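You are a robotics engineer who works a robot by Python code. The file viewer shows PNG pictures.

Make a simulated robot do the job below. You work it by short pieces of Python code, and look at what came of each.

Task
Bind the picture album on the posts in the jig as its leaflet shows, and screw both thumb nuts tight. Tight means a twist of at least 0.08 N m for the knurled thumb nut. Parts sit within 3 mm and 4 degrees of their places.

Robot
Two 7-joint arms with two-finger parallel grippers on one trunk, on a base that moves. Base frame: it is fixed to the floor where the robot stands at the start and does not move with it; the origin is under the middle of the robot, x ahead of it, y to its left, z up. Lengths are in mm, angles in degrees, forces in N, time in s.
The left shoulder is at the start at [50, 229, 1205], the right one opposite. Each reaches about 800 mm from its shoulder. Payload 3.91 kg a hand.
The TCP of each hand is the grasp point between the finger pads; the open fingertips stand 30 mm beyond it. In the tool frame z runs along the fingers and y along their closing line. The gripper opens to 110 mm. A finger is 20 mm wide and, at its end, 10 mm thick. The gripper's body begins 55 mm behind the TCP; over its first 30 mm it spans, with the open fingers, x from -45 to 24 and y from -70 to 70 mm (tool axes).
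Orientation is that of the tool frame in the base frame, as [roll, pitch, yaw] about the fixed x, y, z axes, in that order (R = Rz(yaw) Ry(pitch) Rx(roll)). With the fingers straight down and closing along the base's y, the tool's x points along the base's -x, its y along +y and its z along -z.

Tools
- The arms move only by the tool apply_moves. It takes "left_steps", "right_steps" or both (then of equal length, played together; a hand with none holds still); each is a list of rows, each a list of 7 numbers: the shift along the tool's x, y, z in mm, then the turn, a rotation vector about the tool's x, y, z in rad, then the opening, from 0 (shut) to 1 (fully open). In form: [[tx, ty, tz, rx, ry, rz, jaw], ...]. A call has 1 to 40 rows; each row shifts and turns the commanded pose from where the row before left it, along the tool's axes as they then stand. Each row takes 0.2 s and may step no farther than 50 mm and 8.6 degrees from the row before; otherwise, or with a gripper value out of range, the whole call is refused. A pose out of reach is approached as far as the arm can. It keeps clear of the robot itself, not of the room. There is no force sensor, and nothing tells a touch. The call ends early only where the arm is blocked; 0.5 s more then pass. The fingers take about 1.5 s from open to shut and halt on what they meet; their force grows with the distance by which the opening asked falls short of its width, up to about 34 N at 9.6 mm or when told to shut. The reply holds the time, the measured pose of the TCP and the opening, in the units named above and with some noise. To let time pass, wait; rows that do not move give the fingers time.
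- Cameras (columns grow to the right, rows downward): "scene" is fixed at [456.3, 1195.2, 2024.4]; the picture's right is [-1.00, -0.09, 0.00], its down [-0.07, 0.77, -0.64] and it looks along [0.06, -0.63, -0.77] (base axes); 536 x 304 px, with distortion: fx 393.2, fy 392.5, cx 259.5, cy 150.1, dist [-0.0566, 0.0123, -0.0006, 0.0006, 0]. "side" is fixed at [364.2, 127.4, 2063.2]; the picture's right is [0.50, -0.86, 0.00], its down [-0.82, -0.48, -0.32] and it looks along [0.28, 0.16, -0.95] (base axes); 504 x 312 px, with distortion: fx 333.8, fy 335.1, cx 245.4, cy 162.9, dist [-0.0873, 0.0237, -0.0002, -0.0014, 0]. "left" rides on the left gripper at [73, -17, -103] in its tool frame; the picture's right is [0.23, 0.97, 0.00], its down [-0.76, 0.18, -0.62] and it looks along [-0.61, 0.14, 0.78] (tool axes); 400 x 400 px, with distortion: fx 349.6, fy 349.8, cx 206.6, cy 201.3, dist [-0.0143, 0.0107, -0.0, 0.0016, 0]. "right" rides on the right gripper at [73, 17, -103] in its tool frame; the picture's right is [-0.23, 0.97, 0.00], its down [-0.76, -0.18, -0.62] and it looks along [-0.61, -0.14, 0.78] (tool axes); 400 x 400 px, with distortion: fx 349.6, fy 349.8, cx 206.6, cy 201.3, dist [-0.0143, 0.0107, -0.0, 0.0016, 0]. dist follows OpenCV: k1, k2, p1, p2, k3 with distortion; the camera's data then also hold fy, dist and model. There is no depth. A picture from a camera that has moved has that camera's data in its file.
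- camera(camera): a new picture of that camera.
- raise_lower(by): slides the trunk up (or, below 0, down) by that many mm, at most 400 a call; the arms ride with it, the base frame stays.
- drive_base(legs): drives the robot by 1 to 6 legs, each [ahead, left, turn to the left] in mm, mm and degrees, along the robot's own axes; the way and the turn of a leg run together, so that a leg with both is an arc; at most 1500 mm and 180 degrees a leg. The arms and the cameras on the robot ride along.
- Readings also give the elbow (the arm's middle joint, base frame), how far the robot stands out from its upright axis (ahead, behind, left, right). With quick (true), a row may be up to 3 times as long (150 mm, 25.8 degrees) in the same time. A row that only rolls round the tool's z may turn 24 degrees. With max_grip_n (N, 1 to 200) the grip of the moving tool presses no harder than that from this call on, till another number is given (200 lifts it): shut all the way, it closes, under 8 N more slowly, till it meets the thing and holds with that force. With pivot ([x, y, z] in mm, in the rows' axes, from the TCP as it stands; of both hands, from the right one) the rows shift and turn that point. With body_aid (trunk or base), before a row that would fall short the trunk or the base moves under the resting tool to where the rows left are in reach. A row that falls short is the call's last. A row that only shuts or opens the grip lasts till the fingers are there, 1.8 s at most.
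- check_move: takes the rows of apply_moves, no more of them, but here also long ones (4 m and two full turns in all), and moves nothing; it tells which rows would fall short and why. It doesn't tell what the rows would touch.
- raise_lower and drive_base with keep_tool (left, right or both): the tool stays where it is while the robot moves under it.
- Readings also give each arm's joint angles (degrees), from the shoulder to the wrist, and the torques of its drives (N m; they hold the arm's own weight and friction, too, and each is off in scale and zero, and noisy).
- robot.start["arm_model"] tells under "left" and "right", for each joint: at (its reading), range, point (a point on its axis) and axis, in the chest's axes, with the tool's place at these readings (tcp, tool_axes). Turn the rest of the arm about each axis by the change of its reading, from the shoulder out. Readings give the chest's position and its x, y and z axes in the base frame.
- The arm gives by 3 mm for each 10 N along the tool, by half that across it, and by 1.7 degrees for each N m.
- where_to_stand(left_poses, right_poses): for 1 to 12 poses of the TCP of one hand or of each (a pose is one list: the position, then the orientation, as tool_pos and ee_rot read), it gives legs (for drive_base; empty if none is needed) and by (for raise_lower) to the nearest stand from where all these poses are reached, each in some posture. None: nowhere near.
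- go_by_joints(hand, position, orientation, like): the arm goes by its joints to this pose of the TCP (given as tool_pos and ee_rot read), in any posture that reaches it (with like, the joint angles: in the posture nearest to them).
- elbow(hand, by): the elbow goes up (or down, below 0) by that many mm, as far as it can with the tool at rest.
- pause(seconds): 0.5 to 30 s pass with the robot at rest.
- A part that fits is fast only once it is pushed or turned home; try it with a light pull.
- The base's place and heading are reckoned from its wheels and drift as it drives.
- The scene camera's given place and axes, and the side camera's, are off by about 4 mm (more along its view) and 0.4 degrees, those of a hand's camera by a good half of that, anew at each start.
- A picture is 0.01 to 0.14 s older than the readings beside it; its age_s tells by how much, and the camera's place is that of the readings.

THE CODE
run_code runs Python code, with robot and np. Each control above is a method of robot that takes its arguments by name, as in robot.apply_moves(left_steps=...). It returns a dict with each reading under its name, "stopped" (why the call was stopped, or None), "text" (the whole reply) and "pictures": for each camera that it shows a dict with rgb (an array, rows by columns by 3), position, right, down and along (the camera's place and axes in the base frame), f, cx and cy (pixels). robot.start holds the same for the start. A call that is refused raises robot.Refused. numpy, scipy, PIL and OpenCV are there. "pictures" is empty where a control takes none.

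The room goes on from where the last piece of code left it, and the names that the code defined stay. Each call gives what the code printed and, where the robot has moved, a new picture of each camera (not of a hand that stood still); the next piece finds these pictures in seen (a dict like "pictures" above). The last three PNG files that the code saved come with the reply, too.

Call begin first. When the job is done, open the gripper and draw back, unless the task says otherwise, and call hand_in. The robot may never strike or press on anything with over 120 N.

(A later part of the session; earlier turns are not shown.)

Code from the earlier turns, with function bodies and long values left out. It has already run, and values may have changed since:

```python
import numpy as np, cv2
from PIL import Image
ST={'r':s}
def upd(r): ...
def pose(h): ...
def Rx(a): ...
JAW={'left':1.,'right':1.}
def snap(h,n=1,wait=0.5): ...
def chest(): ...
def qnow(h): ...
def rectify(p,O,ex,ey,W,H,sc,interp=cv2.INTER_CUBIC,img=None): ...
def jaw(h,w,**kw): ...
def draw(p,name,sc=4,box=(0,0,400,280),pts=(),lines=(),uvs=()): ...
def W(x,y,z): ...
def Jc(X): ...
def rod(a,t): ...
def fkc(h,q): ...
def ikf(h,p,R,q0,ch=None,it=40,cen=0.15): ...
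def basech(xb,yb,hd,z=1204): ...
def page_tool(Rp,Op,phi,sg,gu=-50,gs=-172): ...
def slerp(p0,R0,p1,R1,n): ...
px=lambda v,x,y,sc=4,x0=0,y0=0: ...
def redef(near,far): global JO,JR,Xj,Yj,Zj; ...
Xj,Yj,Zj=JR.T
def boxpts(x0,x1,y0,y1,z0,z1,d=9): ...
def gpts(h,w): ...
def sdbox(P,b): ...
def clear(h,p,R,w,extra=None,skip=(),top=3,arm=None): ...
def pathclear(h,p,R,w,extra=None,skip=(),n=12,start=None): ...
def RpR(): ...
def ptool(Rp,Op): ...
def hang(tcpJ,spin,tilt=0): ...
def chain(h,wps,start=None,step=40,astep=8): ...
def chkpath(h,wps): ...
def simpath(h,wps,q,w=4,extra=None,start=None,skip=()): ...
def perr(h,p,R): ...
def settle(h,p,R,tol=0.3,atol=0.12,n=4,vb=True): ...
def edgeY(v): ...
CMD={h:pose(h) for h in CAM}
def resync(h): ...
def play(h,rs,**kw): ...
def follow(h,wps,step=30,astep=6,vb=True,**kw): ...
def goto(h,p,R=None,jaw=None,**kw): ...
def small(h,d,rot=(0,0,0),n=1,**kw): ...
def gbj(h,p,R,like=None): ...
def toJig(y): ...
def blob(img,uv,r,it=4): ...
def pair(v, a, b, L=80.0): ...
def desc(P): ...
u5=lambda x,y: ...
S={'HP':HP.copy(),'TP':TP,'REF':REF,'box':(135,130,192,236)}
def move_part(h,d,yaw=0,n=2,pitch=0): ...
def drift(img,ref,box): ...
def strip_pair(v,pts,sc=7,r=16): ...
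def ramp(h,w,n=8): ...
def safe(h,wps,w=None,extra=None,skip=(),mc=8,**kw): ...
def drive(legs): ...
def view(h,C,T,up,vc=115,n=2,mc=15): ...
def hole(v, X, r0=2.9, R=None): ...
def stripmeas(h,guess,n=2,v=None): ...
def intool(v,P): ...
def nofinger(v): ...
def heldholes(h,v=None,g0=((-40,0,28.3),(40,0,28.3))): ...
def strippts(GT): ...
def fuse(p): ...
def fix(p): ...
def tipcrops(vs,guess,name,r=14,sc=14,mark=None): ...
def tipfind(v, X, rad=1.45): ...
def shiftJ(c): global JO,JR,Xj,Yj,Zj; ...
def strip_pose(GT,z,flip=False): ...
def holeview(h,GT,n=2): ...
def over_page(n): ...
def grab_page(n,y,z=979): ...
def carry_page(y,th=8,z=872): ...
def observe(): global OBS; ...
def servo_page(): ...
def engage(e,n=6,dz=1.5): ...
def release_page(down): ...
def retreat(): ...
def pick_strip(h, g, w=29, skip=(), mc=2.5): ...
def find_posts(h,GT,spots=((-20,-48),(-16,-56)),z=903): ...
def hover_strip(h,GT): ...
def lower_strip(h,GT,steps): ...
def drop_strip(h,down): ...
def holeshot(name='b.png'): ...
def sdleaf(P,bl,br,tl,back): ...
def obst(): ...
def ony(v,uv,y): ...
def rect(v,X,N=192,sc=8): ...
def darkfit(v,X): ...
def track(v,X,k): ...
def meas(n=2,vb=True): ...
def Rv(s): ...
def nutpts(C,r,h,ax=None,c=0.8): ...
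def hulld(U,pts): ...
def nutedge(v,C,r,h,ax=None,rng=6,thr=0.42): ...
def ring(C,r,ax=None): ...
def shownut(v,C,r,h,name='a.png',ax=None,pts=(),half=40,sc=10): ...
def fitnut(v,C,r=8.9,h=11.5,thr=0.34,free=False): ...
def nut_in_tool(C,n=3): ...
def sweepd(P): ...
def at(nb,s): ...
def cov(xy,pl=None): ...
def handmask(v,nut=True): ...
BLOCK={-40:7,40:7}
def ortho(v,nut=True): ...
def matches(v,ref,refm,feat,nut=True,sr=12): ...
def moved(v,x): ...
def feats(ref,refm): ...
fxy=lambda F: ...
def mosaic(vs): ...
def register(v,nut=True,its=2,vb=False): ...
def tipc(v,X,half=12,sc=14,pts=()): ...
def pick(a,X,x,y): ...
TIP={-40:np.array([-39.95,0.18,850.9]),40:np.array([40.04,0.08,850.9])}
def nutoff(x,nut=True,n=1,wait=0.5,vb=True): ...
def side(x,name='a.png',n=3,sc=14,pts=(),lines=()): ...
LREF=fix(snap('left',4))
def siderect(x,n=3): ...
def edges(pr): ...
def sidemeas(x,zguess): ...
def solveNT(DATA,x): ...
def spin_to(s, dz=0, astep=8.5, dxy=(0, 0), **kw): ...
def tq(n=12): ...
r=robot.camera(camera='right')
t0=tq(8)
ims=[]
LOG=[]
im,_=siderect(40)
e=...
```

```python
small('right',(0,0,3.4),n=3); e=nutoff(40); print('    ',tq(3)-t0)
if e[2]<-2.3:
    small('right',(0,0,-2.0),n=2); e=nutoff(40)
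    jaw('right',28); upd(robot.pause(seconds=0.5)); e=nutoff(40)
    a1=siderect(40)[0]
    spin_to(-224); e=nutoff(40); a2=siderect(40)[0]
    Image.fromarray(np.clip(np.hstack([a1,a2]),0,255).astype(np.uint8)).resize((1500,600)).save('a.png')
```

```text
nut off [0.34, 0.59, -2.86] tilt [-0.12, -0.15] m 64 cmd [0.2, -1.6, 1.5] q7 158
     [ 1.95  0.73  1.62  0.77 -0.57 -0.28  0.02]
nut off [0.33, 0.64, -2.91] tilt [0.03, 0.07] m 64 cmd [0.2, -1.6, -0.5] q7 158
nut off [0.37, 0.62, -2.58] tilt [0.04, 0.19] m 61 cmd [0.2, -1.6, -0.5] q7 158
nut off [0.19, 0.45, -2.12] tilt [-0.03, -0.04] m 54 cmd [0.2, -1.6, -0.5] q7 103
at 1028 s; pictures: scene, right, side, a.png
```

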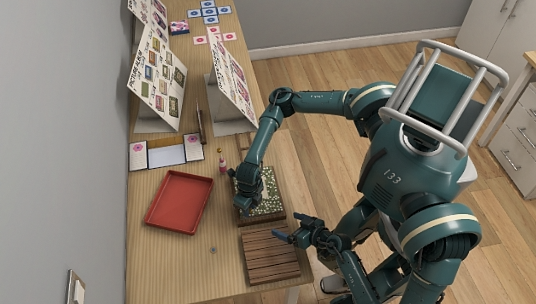

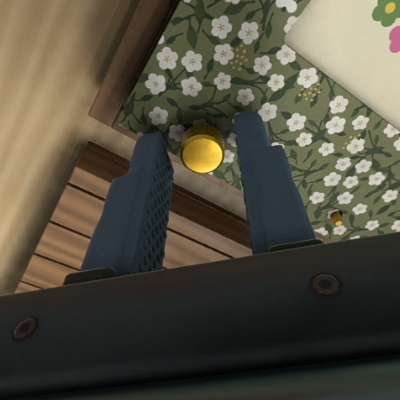

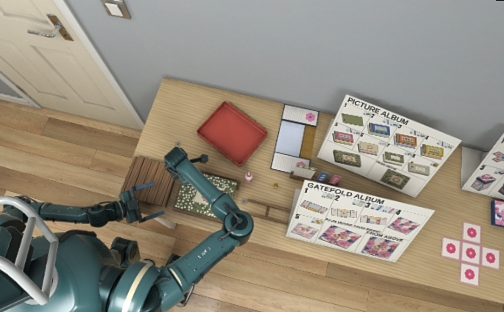

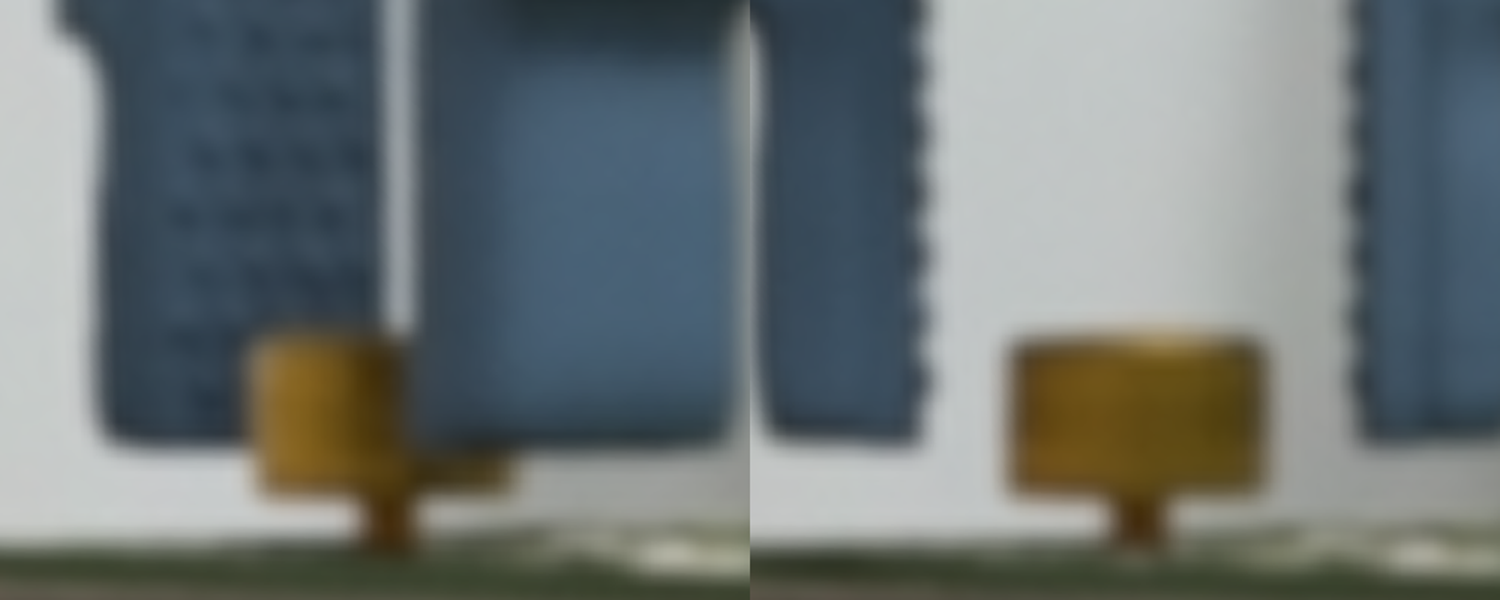

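```python
TIP[40]=TIP[40]+[0.2,0.45,0]
NT=np.array([0,-0.08,33.0]); ZN={40:-2.95}
def roll(ds,**kw):
    # plain roll about the tool's z; ds>0 is anticlockwise from above
    n=int(np.ceil(abs(ds)/20)); r=play('right',[[0,0,0,0,0,-np.radians(ds)/n,JAW['right']]]*n,**kw); S['spin']+=ds
    if r.get('off'): raise RuntimeError('fell short')
def regrip(x,force=15,s=42):
    if S['spin']!=s: roll(s-S['spin'])
    for i in range(5):
        e=nutoff(x,vb=False)-[0,0,ZN[x]]
        if np.hypot(e[0],e[1])<0.5 and abs(e[2])<0.7: break
        small('right',-0.6*e)
    print('centred',e,i); ramp('right',21,3); w=jaw('right',0,max_grip_n=force); upd(robot.pause(seconds=0.6)); e=nutoff(x); print('w',ST['r']['right_gripper_width']); return e
def turn(x,ds,pitch=1.0,n=2,meas=True):
    spin_to(S['spin']-ds,dz=-pitch*ds/360); t=[ST['r']['right_joint torques'][6]]
    for i in range(n): t.append(upd(robot.pause(seconds=0.5))['right_joint torques'][6])
    e=nutoff(x,wait=0,vb=False) if meas else None
    print('spin',S['spin'],'t7',np.array(t),'off',e); return np.mean(t),e
def letgo(x):
    jaw('right',28); upd(robot.pause(seconds=0.3))
e0=regrip(40)
for k in range(4):
    t,e=turn(40,80)
    if t>0.1: break
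ZN[40]+=e[2]-e0[2]; print(ZN); letgo(40); roll(-224-S['spin'])
Image.fromarray(np.clip(siderect(40)[0],0,255).astype(np.uint8)).resize((750,600)).save('a.png')
```

```text
centred [0.27 0.19 0.18] 3
nut off [-0.26, -0.29, -2.72] tilt [-0.05, -0.12] m 64 cmd [-0.4, -2.4, -1.7] q7 -160
w 17.3
spin -38 t7 [0.12 0.07 0.06] off [-0.24  0.21 -2.96]
spin -118 t7 [0.13 0.06 0.04] off [-0.52 -1.01 -3.15]
spin -198 t7 [0.05 0.   0.01] off [-0.92  0.33 -3.17]
spin -278 t7 [0.09 0.09 0.02] off [ 0.17  0.9  -3.38]
{40: np.float64(-3.6037661499251046)}
Traceback (most recent call last):
  File "code135", line 26, in <module>
    ZN[40]+=e[2]-e0[2]; print(ZN); letgo(40); roll(-224-S['spin'])
                                   ~~~~~^^^^
  File "code135", line 21, in letgo
    jaw('right',28); upd(robot.pause(seconds=0.3))
                         ~~~~~~~~~~~^^^^^^^^^^^^^
Refused: 0.3 is not a number from 0.5 to 30
at 1054 s; pictures: scene, right, side
```

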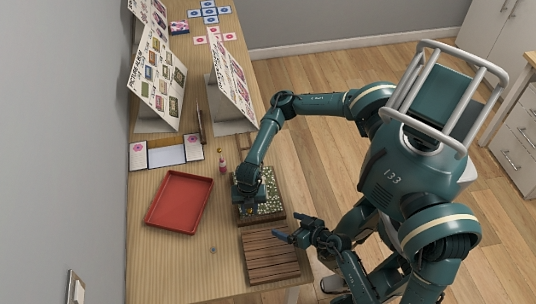

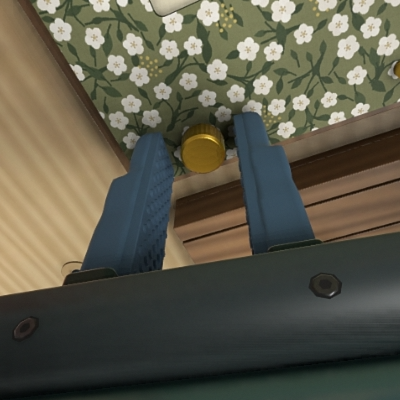

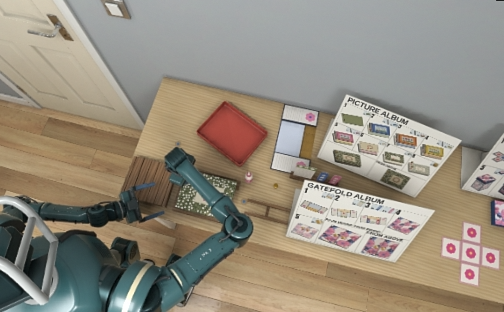

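```python
def letgo(x):
    jaw('right',28); upd(robot.pause(seconds=0.5))
def nuttop(x):
    im,_=siderect(x,4); b=im[...,2][:,200:310].mean(1); gz=edges(b); i=190+gz[190:290].argmin()
    return im,(300-i)/10
roll(-224-S['spin']); upd(robot.pause(seconds=0.5)); im1,h1=nuttop(40); print('top over tip',h1, 'before', (300-a2[...,2][:,200:310].mean(1).astype(np.float32).size*0-(190+edges(a2[...,2][:,200:310].mean(1))[190:290].argmin()))/10)
e0=regrip(40,18)
for k in range(4):
    t,e=turn(40,80,pitch=0.8)
    if t>0.15: break
letgo(40); roll(-224-S['spin']); upd(robot.pause(seconds=0.5)); im2,h2=nuttop(40); print('top over tip',h2); ZN[40]+=h2-h1; print(ZN)
Image.fromarray(np.clip(np.hstack([a2,im1,im2]),0,255).astype(np.uint8)).save('a.png')
```

```text
top over tip 7.0 before 7.7
centred [0.21 0.24 0.48] 4
nut off [0.25, 0.17, -3.14] tilt [0.0, -0.17] m 66 cmd [-0.4, -2.0, -2.6] q7 -160
w 17.2
spin -38 t7 [0.1  0.01 0.04] off [ 0.25 -0.17 -3.3 ]
spin -118 t7 [ 0.05 -0.02 -0.02] off [-0.11 -0.24 -3.53]
spin -198 t7 [ 0.07 -0.01 -0.05] off [-0.23  0.11 -3.63]
spin -278 t7 [0.05 0.01 0.01] off [ 0.08  0.26 -3.84]
top over tip 6.2
{40: np.float64(-4.403766149925104)}
at 1084 s; pictures: scene, right, side, a.png
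```

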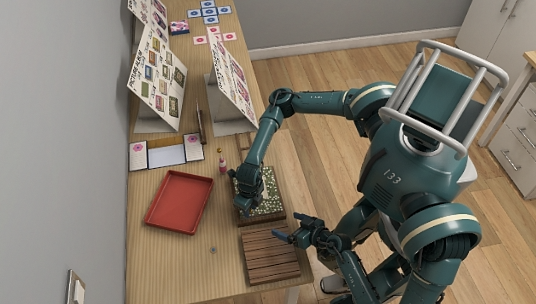

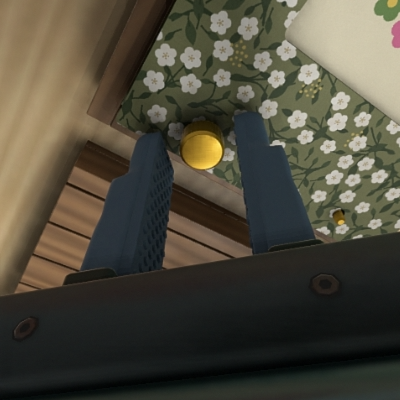

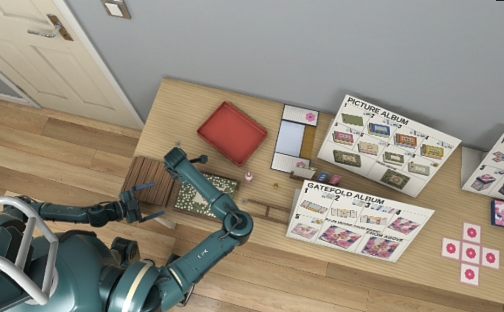

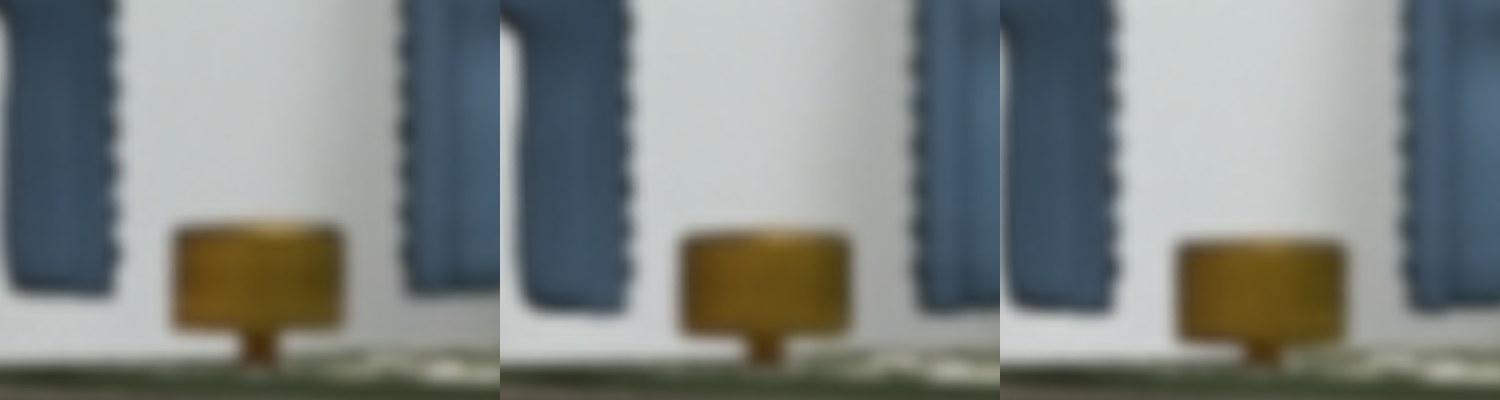

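```python
def stroke(x,force=18,chunk=80,lim=0.13,sv=-224):
    e0=regrip(x,force); tight=False
    for k in range(320//chunk):
        t,e=turn(x,chunk,pitch=0.8)
        if t>lim: tight=True; break
    ZN[x]-=0.8*(42-S['spin'])/360
    if tight: return None
    letgo(x); roll(sv-S['spin']); upd(robot.pause(seconds=0.5)); im,h=nuttop(x); print('top over tip',h,ZN); return im
ims=[]
for ch in (80,40):
    im=stroke(40,chunk=ch)
    if im is None: ims.append(siderect(40)[0]); break
    ims.append(im)
Image.fromarray(np.clip(np.hstack(ims),0,255).astype(np.uint8)).save('a.png')
```

```text
centred [-0.19  0.73 -0.06] 4
nut off [-0.28, -0.26, -4.47] tilt [-0.12, -0.01] m 63 cmd [-0.2, -2.3, -4.4] q7 -160
w 17.3
spin -38 t7 [ 0.09 -0.01 -0.06] off [-0.2   0.19 -4.67]
spin -118 t7 [ 0.09 -0.02 -0.05] off [ 0.1   0.26 -4.88]
spin -198 t7 [ 0.03 -0.05  0.01] off [ 0.28 -0.05 -4.88]
spin -278 t7 [-0.07 -0.01  0.  ] off [ 0.   -0.22 -5.11]
top over tip 5.4 {40: np.float64(-5.114877261036216)}
centred [ 0.39 -0.52 -0.46] 4
nut off [0.56, 0.46, -5.58] tilt [0.07, -0.13] m 64 cmd [-0.4, -1.7, -6.3] q7 -159
w 16.8
spin 2 t7 [ 0.09 -0.01  0.  ] off [ 0.66  0.07 -5.51]
spin -38 t7 [0.04 0.03 0.04] off [ 0.55 -0.39 -5.7 ]
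spin -78 t7 [0.06 0.01 0.01] off [ 0.15 -0.65 -5.9 ]
spin -118 t7 [0.13 0.11 0.07] off [-0.39 -0.57 -5.81]
spin -158 t7 [0.21 0.05 0.06] off [-0.69 -0.3  -5.32]
spin -198 t7 [-0.03  0.04 -0.02] off [-0.45  0.18 -4.99]
spin -238 t7 [ 0.09  0.03 -0.01] off [-0.45  0.73 -5.25]
spin -278 t7 [0.16 0.09 0.04] off [ 0.06  0.15 -5.33]
top over tip 4.7 {40: np.float64(-5.825988372147327)}
at 1149 s; pictures: scene, side, a.png
```

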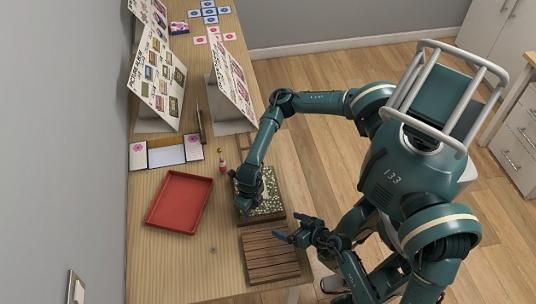

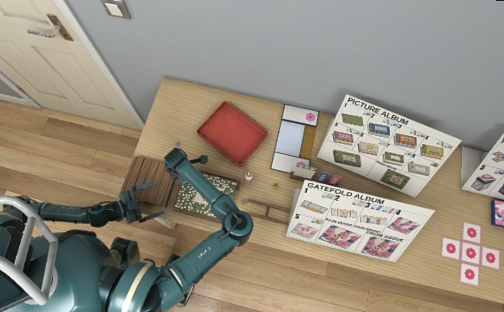

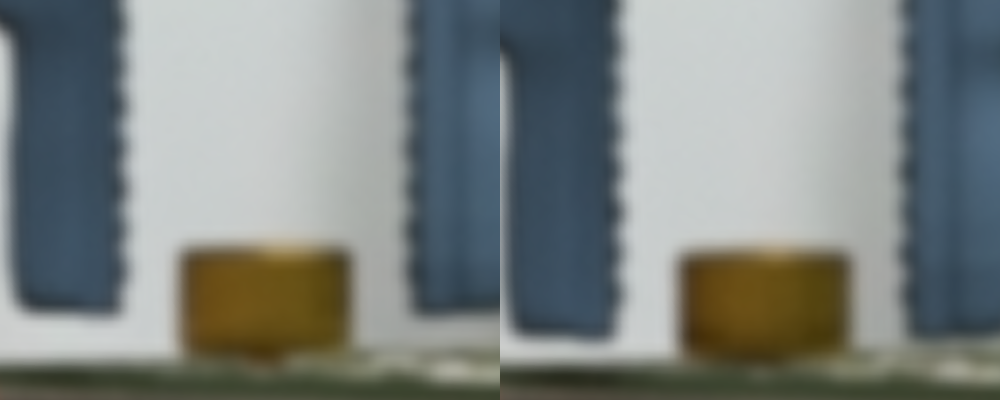

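```python
vl=snap('left',4,0)
Image.fromarray(np.vstack([draw(x,None,5,(20,50,320,150))[::-1,::-1] for x in (LREF,vl)])).save('a.png')
v=register(fix(snap('right',2)),vb=True); draw(v,'b.png',3);
```

```text
reg 54 [-0.68, 1.08, 0.08, 0.1, 0.06, -0.09] rms 0.174
at 1150 s; pictures: scene, side, a.png, b.png
```

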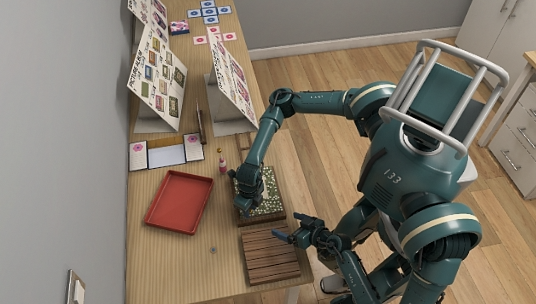

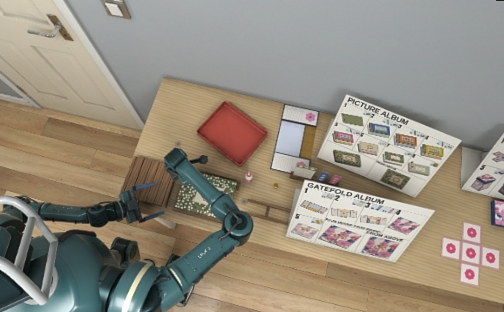

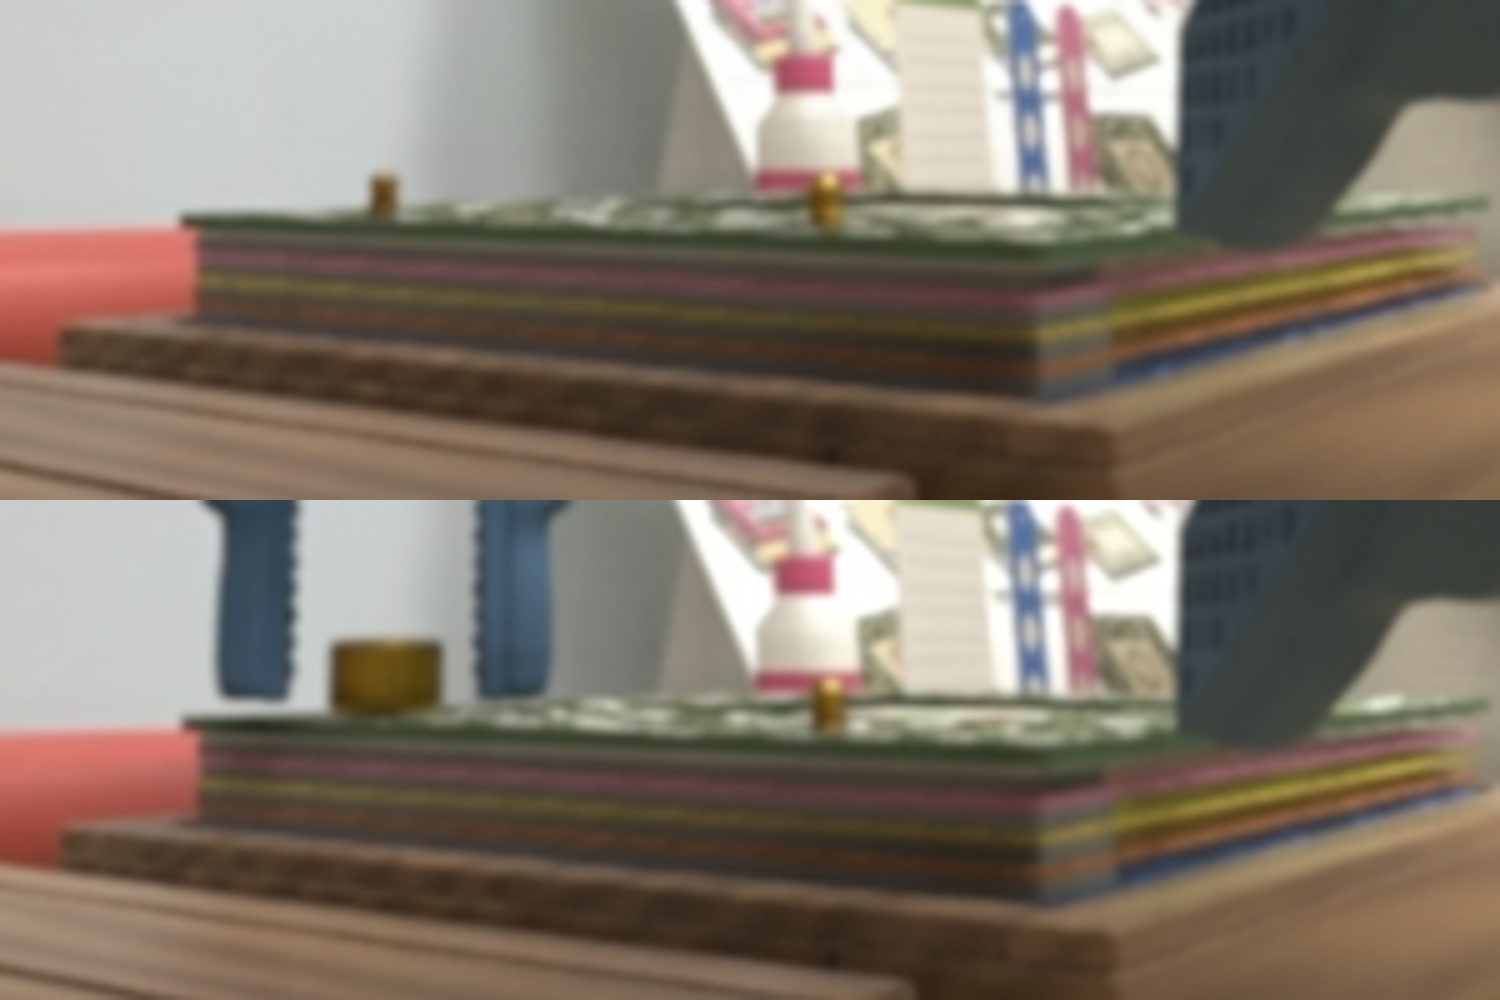

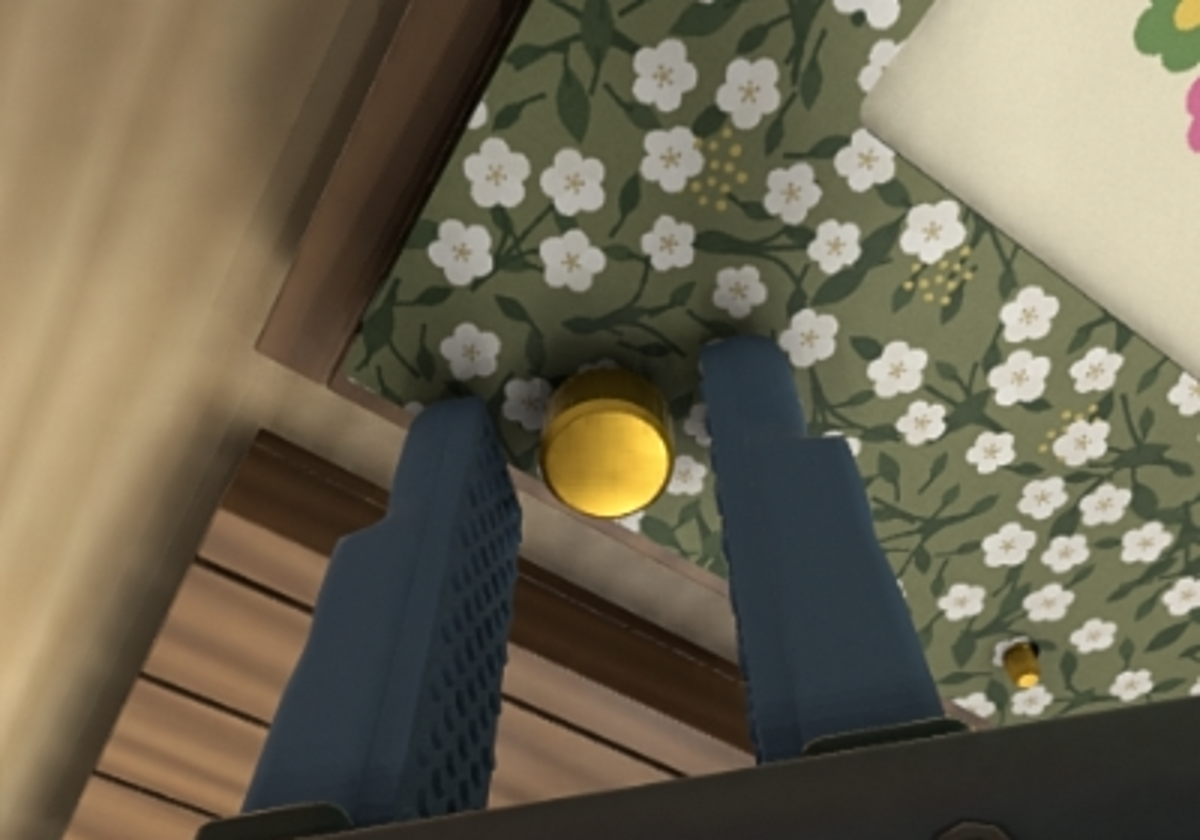

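```python
ZN[40]=-5.2
e0=regrip(40,18)
TT=[]
for k in range(12):
    spin_to(S['spin']-15); t=[ST['r']['right_joint torques'][6]]; q=[ST['r']['right_joint angles'][6]]
    for i in range(2): t.append(upd(robot.pause(seconds=0.5))['right_joint torques'][6]); q.append(ST['r']['right_joint angles'][6])
    print(S['spin'],t,q,ST['r']['right_gripper_width']); TT.append(t)
    if t[0]>0.28 or np.mean(t)>0.2: break
e=nutoff(40)
Image.fromarray(np.clip(siderect(40)[0],0,255).astype(np.uint8)).resize((750,600)).save('a.png')
```

```text
centred [-0.02  0.27 -0.22] 0
nut off [0.21, 0.08, -5.38] tilt [0.07, -0.25] m 64 cmd [-0.4, -1.8, -7.1] q7 -159
w 17.2
27 [0.02, -0.04, -0.03] [-144.5, -144.4, -144.5] 17.0
12 [0.19, 0.07, 0.06] [-130.2, -130.2, -130.2] 17.0
-3 [0.05, 0.01, -0.06] [-114.7, -114.7, -114.8] 17.0
-18 [0.11, 0.08, 0.09] [-100.2, -100.3, -100.3] 17.2
-33 [0.04, -0.07, -0.06] [-84.9, -84.9, -84.9] 16.9
-48 [0.16, 0.09, 0.06] [-70.4, -70.4, -70.4] 17.3
-63 [-0.04, -0.03, -0.04] [-55.2, -55.3, -55.3] 17.0
-78 [0.15, 0.07, 0.12] [-40.6, -40.5, -40.5] 17.2
-93 [0.05, -0.03, -0.07] [-25.7, -25.7, -25.7] 16.7
-108 [0.15, 0.06, 0.02] [-10.9, -10.9, -10.9] 17.0
-123 [-0.09, -0.06, -0.01] [4.1, 4.0, 4.0] 16.9
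-138 [0.17, 0.07, 0.03] [18.5, 18.5, 18.5] 17.2
nut off [-0.43, -0.42, -5.81] tilt [-0.14, -0.01] m 22 cmd [-0.4, -1.8, -7.1] q7 18
at 1180 s; pictures: scene, right, side, a.png
```

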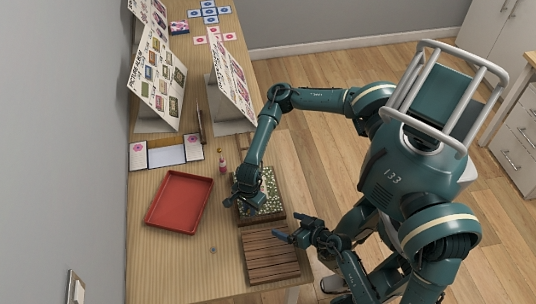

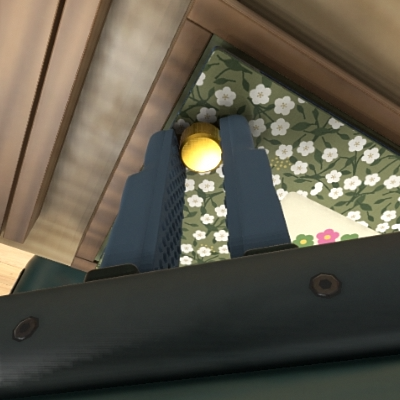

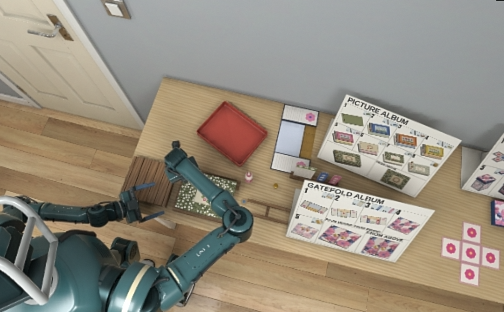

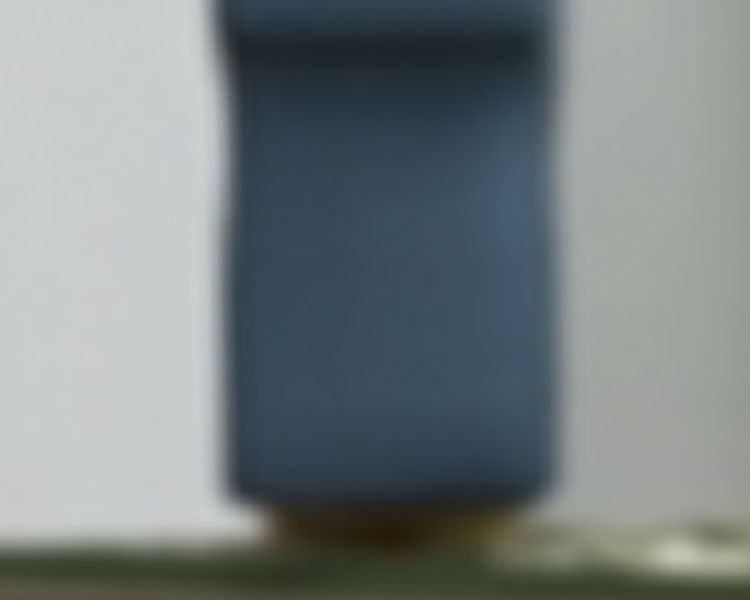

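```python
letgo(40); roll(-224-S['spin']); upd(robot.pause(seconds=0.8)); vl2=snap('left',6,0)
def shift(a,b,box):
    x0,y0,x1,y1=box; f=lambda v:cv2.resize(np.asarray(v['rgb'],np.float32)[y0-3:y1+3,x0-3:x1+3],None,fx=10,fy=10,interpolation=cv2.INTER_CUBIC)
    A=f(a); B=f(b)[30:-30,30:-30]; m=cv2.matchTemplate(A,B,cv2.TM_CCOEFF_NORMED); j,i=np.unravel_index(m.argmax(),m.shape); q=lambda a,b,c:0.5*(a-c)/(a-2*b+c)
    return np.array([i-30+q(*m[j,i-1:i+2]),j-30+q(*m[j-1:j+2,i])])/10
print('stack',shift(vl2,vl,(200,70,300,98)),'nut top',shift(vl2,vl,(230,116,256,126)),'post',shift(vl2,vl,(148,106,162,118)))
print('stack vs LREF',shift(vl,LREF,(200,70,300,98)))
Image.fromarray(np.vstack([draw(x,None,10,(140,90,290,135))[::-1,::-1] for x in (vl,vl2)])).save('a.png')
vr=snap('right',6,0); draw(vr,'b.png',16,(170,110,235,180));
```

```text
stack [0.16 0.08] nut top [0.38 0.08] post [0.46 0.07]
stack vs LREF [-0.26 -0.57]
at 1183 s; pictures: scene, right, side, a.png, b.png
```

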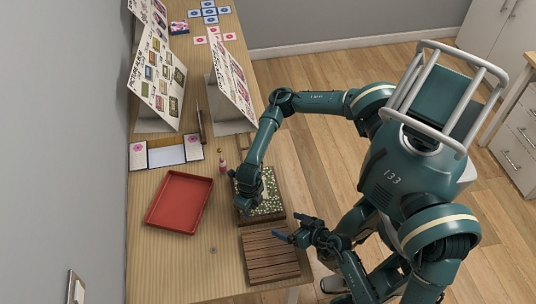

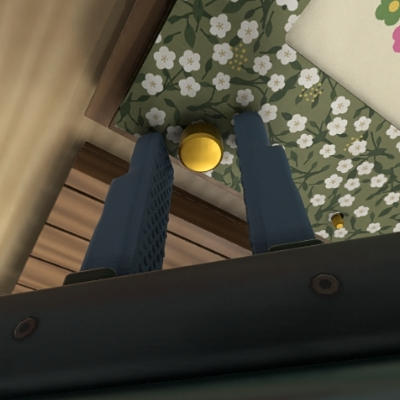

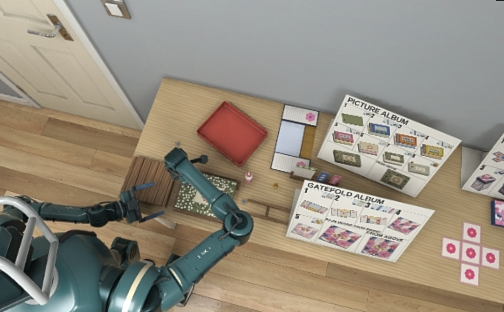

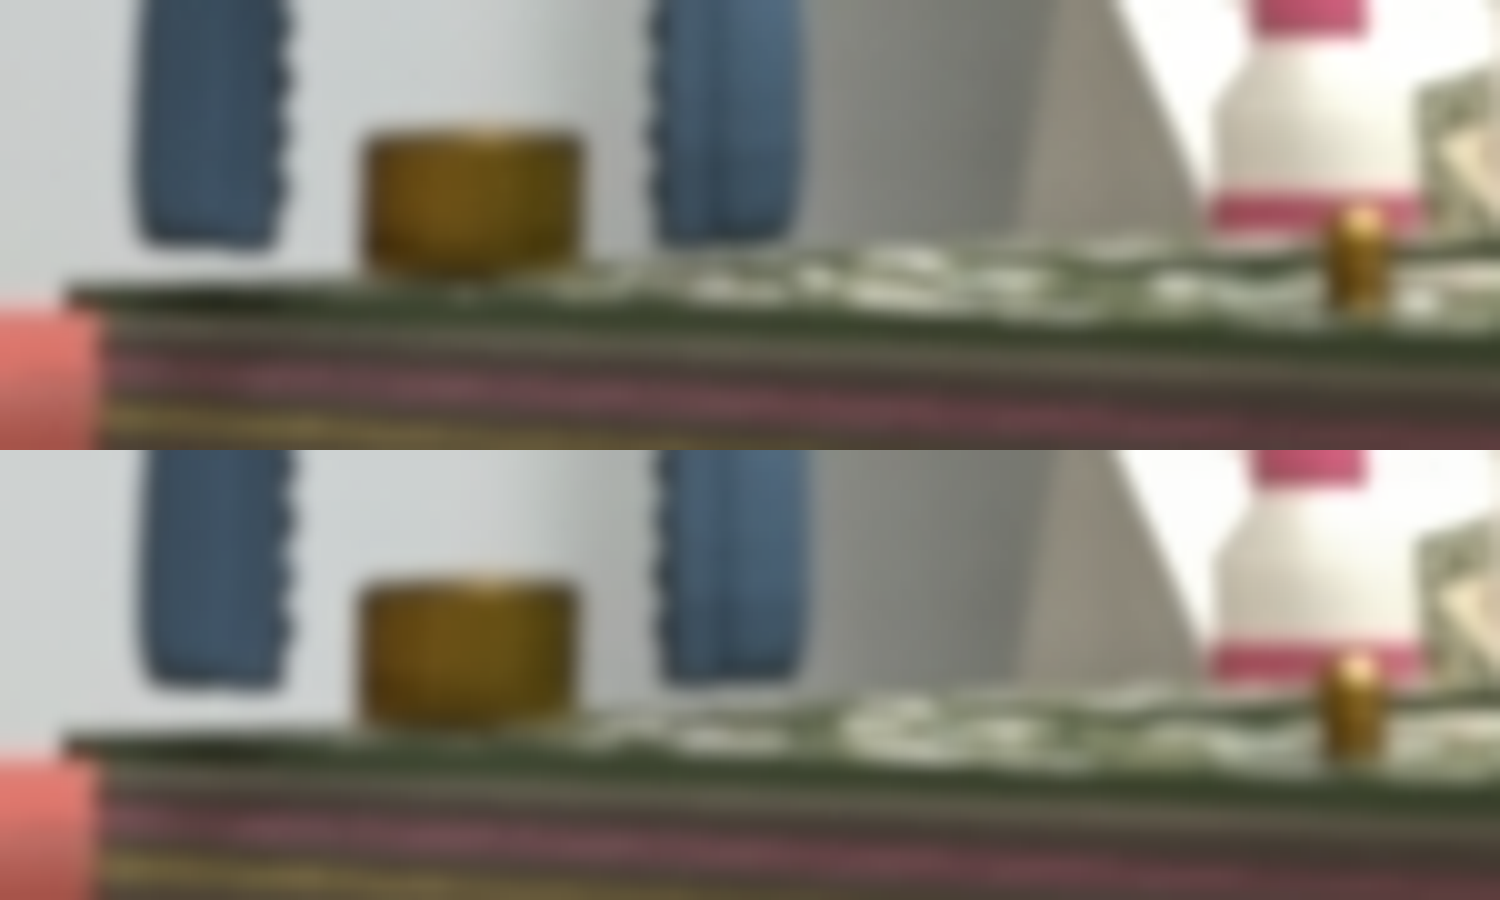

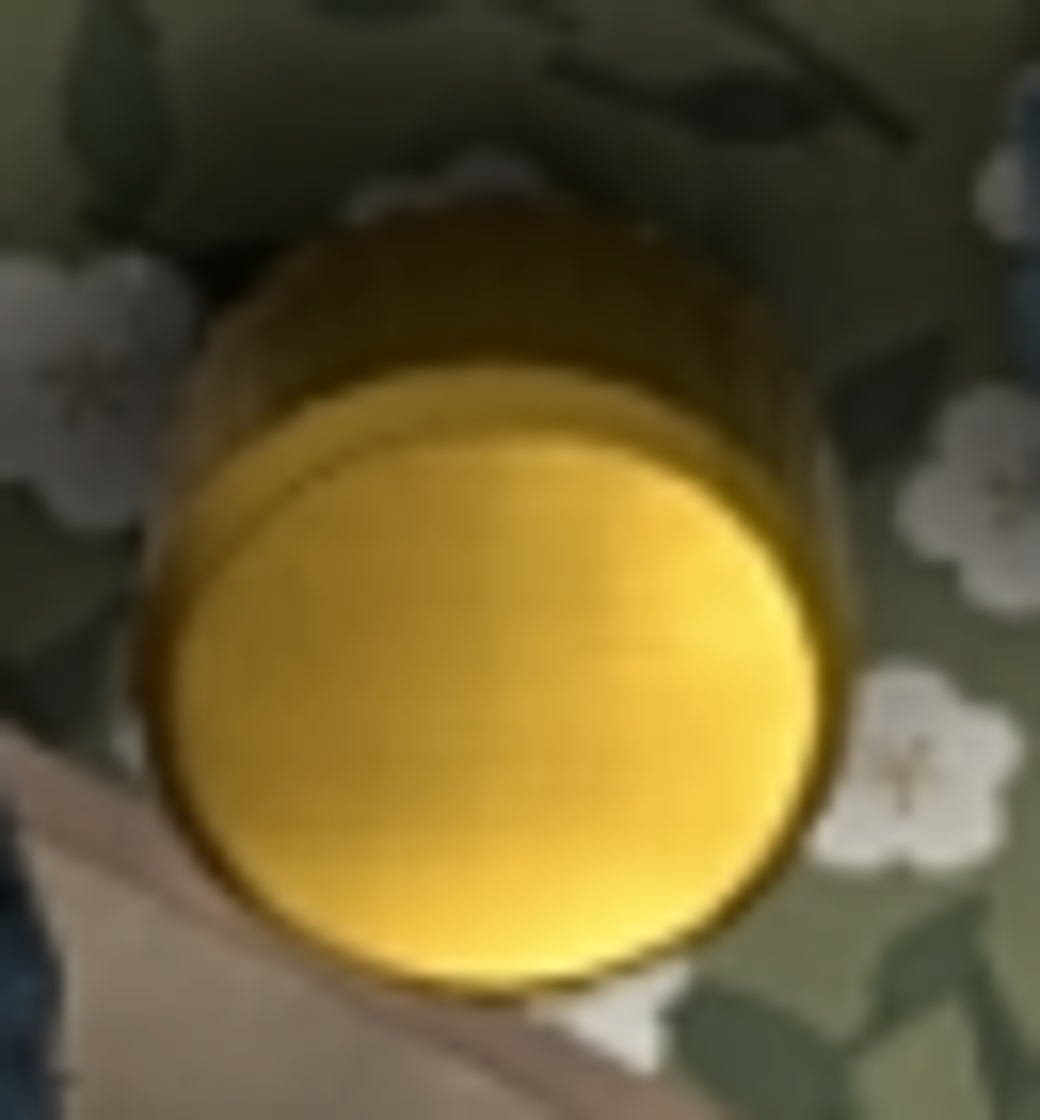

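```python
def streak(v,x,ztop):
    # direction of the brushed lines on the nut's top, in the jig frame
    C=fitC=W(TIP[x][0],TIP[x][1],ztop); sc=8;N=112
    im=rectify(v,C-Xj*7-Yj*7,Xj,Yj,N,N,sc,img=np.asarray(v['rgb'],np.float32)[...,:2].mean(2)); im=np.log(im); im=im-cv2.GaussianBlur(im,(0,0),4)
    w=(np.hypot(*np.mgrid[-56:56,-56:56])<44).astype(np.float32); angs=np.arange(0,180,.5); sc_=[]
    for a in angs:
        M=cv2.getRotationMatrix2D((56,56),a,1); r=cv2.warpAffine(im*w,M,(N,N)); sc_.append((r.sum(1)**2).sum())
    sc_=np.array(sc_); return angs[sc_.argmax()],round(float(sc_.max()/np.median(sc_)),1),im*w
v=register(fix(snap('right',10,0))); a,c,im0=streak(v,40,856.0); print('streak',a,c)
e0=regrip(40,18,s=-224)
z=np.mean([upd(robot.pause(seconds=0.5))['right_joint torques'][6] for i in range(6)]); print('before',z)
SC=[]
for k in range(14):
    roll(-3); t=[ST['r']['right_joint torques'][6]]
    for i in range(3): t.append(upd(robot.pause(seconds=0.5))['right_joint torques'][6])
    print(S['spin'],t,round(np.mean(t[1:]),3),ST['r']['right_joint angles'][6],ST['r']['right_gripper_width']); SC.append(t)
letgo(40); roll(-224-S['spin'])
v=register(fix(snap('right',10,0.5))); a,c,im1=streak(v,40,856.0); print('streak',a,c)
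Image.fromarray(np.clip(128+4000*np.hstack([im0,im1]),0,255).astype(np.uint8)).resize((1120,560)).save('a.png')
```

```text
streak 122.5 4.6
centred [-0.35  0.84  0.1 ] 4
nut off [0.45, -0.42, -6.17] tilt [-0.21, 0.09] m 65 cmd [-0.1, -1.8, -6.7] q7 103
w 17.0
before -0.001666666666666667
-227 [0.16, 0.03, 0.06, 0.11] 0.067 106.3 17.1
-230 [0.12, 0.13, 0.06, 0.09] 0.093 108.9 17.3
-233 [0.17, 0.03, 0.05, 0.06] 0.047 112.2 17.3
-236 [0.01, 0.1, 0.04, 0.09] 0.077 114.9 17.3
-239 [0.08, 0.05, 0.03, 0.03] 0.037 117.8 17.5
-242 [0.1, -0.05, -0.01, 0.05] -0.003 121.2 17.4
-245 [0.03, 0.0, 0.02, 0.0] 0.007 124.1 17.1
-248 [0.13, 0.09, 0.08, 0.12] 0.097 126.9 17.1
-251 [0.23, 0.1, 0.09, 0.13] 0.107 129.7 17.1
-254 [0.13, 0.12, 0.14, 0.1] 0.12 132.7 16.9
-257 [0.17, 0.1, 0.06, 0.06] 0.073 135.6 17.3
-260 [0.08, 0.07, 0.01, 0.02] 0.033 138.8 17.1
-263 [0.12, 0.1, 0.12, 0.06] 0.093 141.5 17.4
-266 [0.08, 0.09, 0.1, 0.09] 0.093 144.7 17.2
streak 122.0 2.5
at 1230 s; pictures: scene, side, a.png
```

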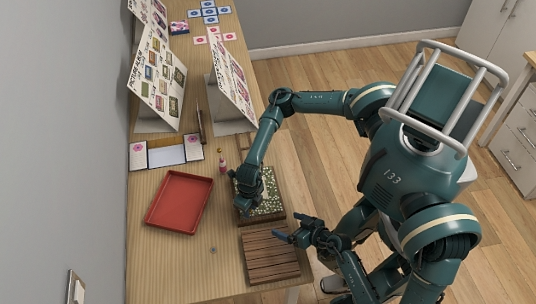

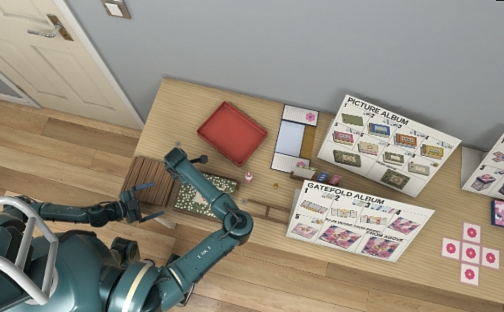

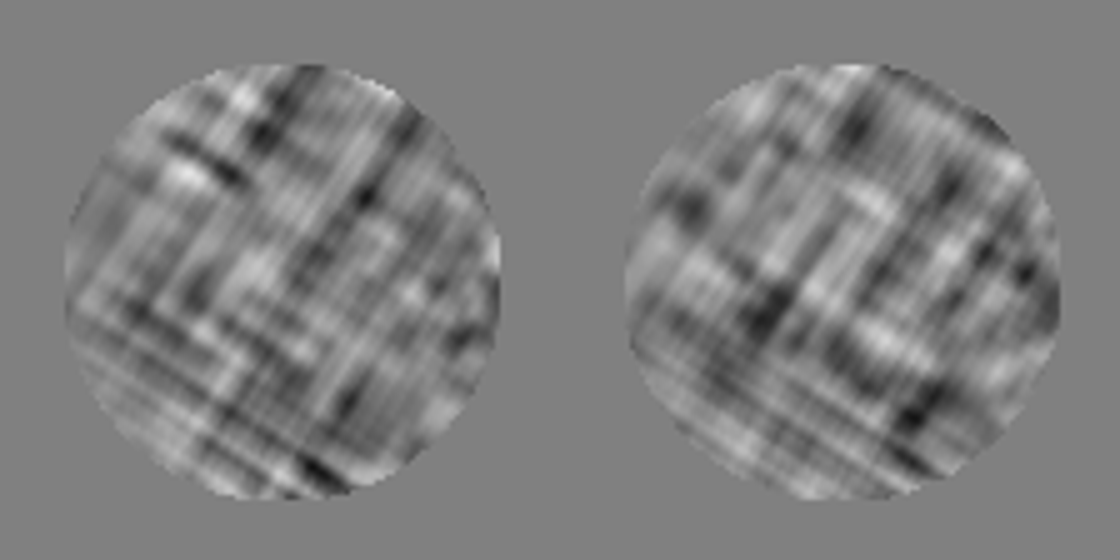

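```python
ZN[40]=-5.6
e0=regrip(40,200,s=-170)
z=np.mean([upd(robot.pause(seconds=0.5))['right_joint torques'][6] for i in range(4)]); print('before',z)
spin_to(S['spin']-40); print(ST['r']['right_joint torques'][6])
def scan(n=11,step=3):
    SC=[]
    for k in range(n):
        roll(-step); t=[ST['r']['right_joint torques'][6]]
        for i in range(3): t.append(upd(robot.pause(seconds=0.5))['right_joint torques'][6])
        print(S['spin'],t,round(np.mean(t[1:]),3),ST['r']['right_joint angles'][6],ST['r']['right_gripper_width']); SC.append(t)
    return np.array(SC)
SC=scan()
letgo(40); roll(-224-S['spin']); upd(robot.pause(seconds=0.8)); vl3=snap('left',6,0)
print('stack',shift(vl3,vl2,(200,70,300,98)),'nut top',shift(vl3,vl2,(230,116,256,126)),'post',shift(vl3,vl2,(148,106,162,118)))
Image.fromarray(np.vstack([draw(x,None,5,(20,50,320,150))[::-1,::-1] for x in (LREF,vl3)])).save('a.png')
```

```text
centred [-0.28 -0.39 -0.54] 0
nut off [0.19, -0.05, -6.0] tilt [-0.19, -0.19] m 33 cmd [-0.2, -1.8, -6.7] q7 50
w 16.8
before 0.015
0.12
-213 [0.04, 0.02, -0.02, 0.06] 0.02 92.6 16.8
-216 [0.13, 0.11, 0.1, 0.12] 0.11 95.3 16.8
-219 [0.2, 0.15, 0.15, 0.19] 0.163 98.1 16.8
-222 [0.26, 0.25, 0.21, 0.22] 0.227 101.1 16.8
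-225 [0.19, 0.24, 0.27, 0.25] 0.253 103.8 16.8
-228 [0.21, 0.21, 0.17, 0.19] 0.19 107.0 16.9
-231 [0.17, 0.21, 0.25, 0.23] 0.23 109.9 17.1
-234 [0.13, 0.12, 0.12, 0.07] 0.103 113.2 17.1
-237 [0.11, 0.12, 0.13, 0.06] 0.103 116.0 17.0
-240 [0.14, 0.13, 0.12, 0.12] 0.123 118.8 16.9
-243 [0.11, 0.02, 0.05, 0.12] 0.063 122.1 16.6
stack [ 0.04 -0.04] nut top [-0.31  0.02] post [-0.74  0.04]
at 1267 s; pictures: scene, side, a.png
```

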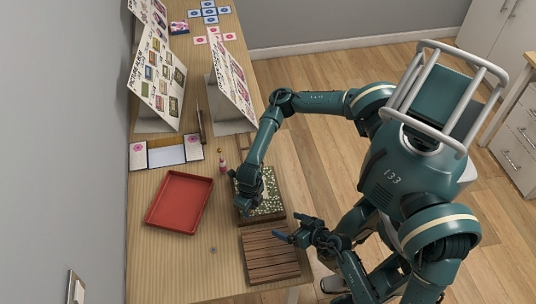

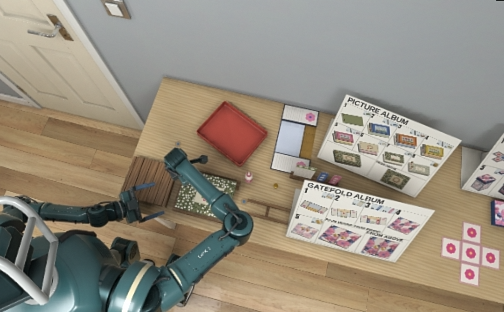

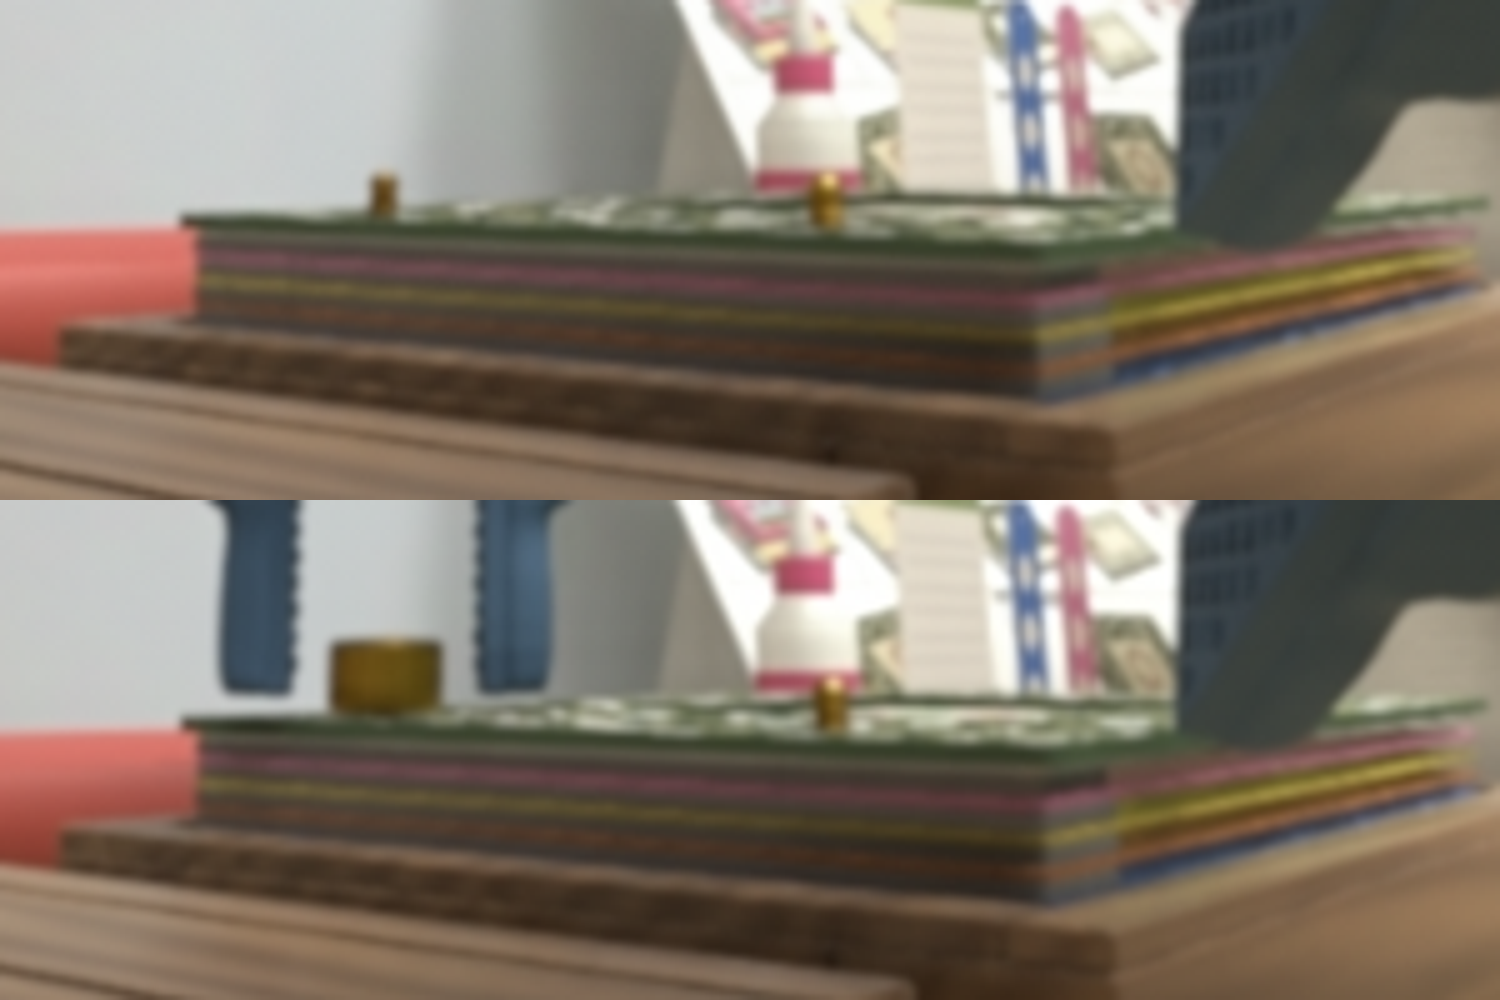

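```python
BLOCK[40]=14
small('right',(0,0,40),n=4); roll(-140-S['spin'])
for s in (-110,-125,-140,-155,-170,-185):
    print(s,clear('right',W(108,-333,832),Rv(s),32,skip=('table',),top=3))
jaw('right',32)
safe('right',[(W(45,-60,1000),Rv(-140)),(W(85,-280,1000),Rv(-155)),(W(105,-330,960),Rv(-155))],mc=12,step=20)
el=np.array(ST['r']['right_elbow']); print('elbow',Jc(el), clear('right',*pose('right'),32,arm=el,top=5))
p,R=CMD['right']; q,_=ikf('right',W(108,-333,832),R,qnow('right'),cen=0); pp,RR,ps,ax=fkc('right',q); c,Rch=chest(); el2=c+Rch@ps[3]; print(Jc(el2),clear('right',W(108,-333,832),R,32,arm=el2,skip=('table',),top=5))
v=fix(snap('right',2)); C2,r,h,pts,m=fitnut(v,W(107.6,-333,798.4),9,11); print(Jc(C2)); draw(v,'a.png',3,uvs=pts);
```

```text
-110 [(-4.6, 'body', 'cards'), (19.9, 'cam', 'bottle'), (20.2, 'finger', 'cards')]
-125 [(-1.5, 'body', 'cards'), (21.9, 'finger', 'cards'), (32.2, 'body', 'bottle')]
-140 [(-2.6, 'body', 'cards'), (20.6, 'finger', 'cards'), (23.9, 'body', 'bottle')]
-155 [(-3.8, 'body', 'cards'), (21.2, 'body', 'bottle'), (21.4, 'finger', 'cards')]
-170 [(8.5, 'body', 'cards'), (22.7, 'body', 'bottle'), (24.0, 'cam', 'cards')]
-185 [(20.7, 'body', 'cards'), (23.7, 'body', 'bottle'), (24.0, 'cam', 'cards')]
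right J [ 105.21 -328.64  962.8 ] err [0.21 1.36 2.8 ] ang [0.14, 0.18, 0.23] w 31.7 q [ 80.  57. -83.  64. -94.  86. -20.]
elbow [-193.28 -329.91 1173.4 ] [(17.4, 'body', 'gate'), (44.5, 'finger', 'cards'), (53.5, 'wrist', 'gate'), (57.9, 'finger', 'bottle'), (70.2, 'finger', 'gate')]
[-174.3  -306.46 1122.05] [(-3.8, 'body', 'cards'), (21.2, 'body', 'bottle'), (21.4, 'finger', 'cards'), (29.3, 'cam', 'cards'), (37.4, 'wrist', 'gate')]
[ 108.22 -334.31  798.4 ]
at 1275 s; pictures: scene, right, side, a.png
```

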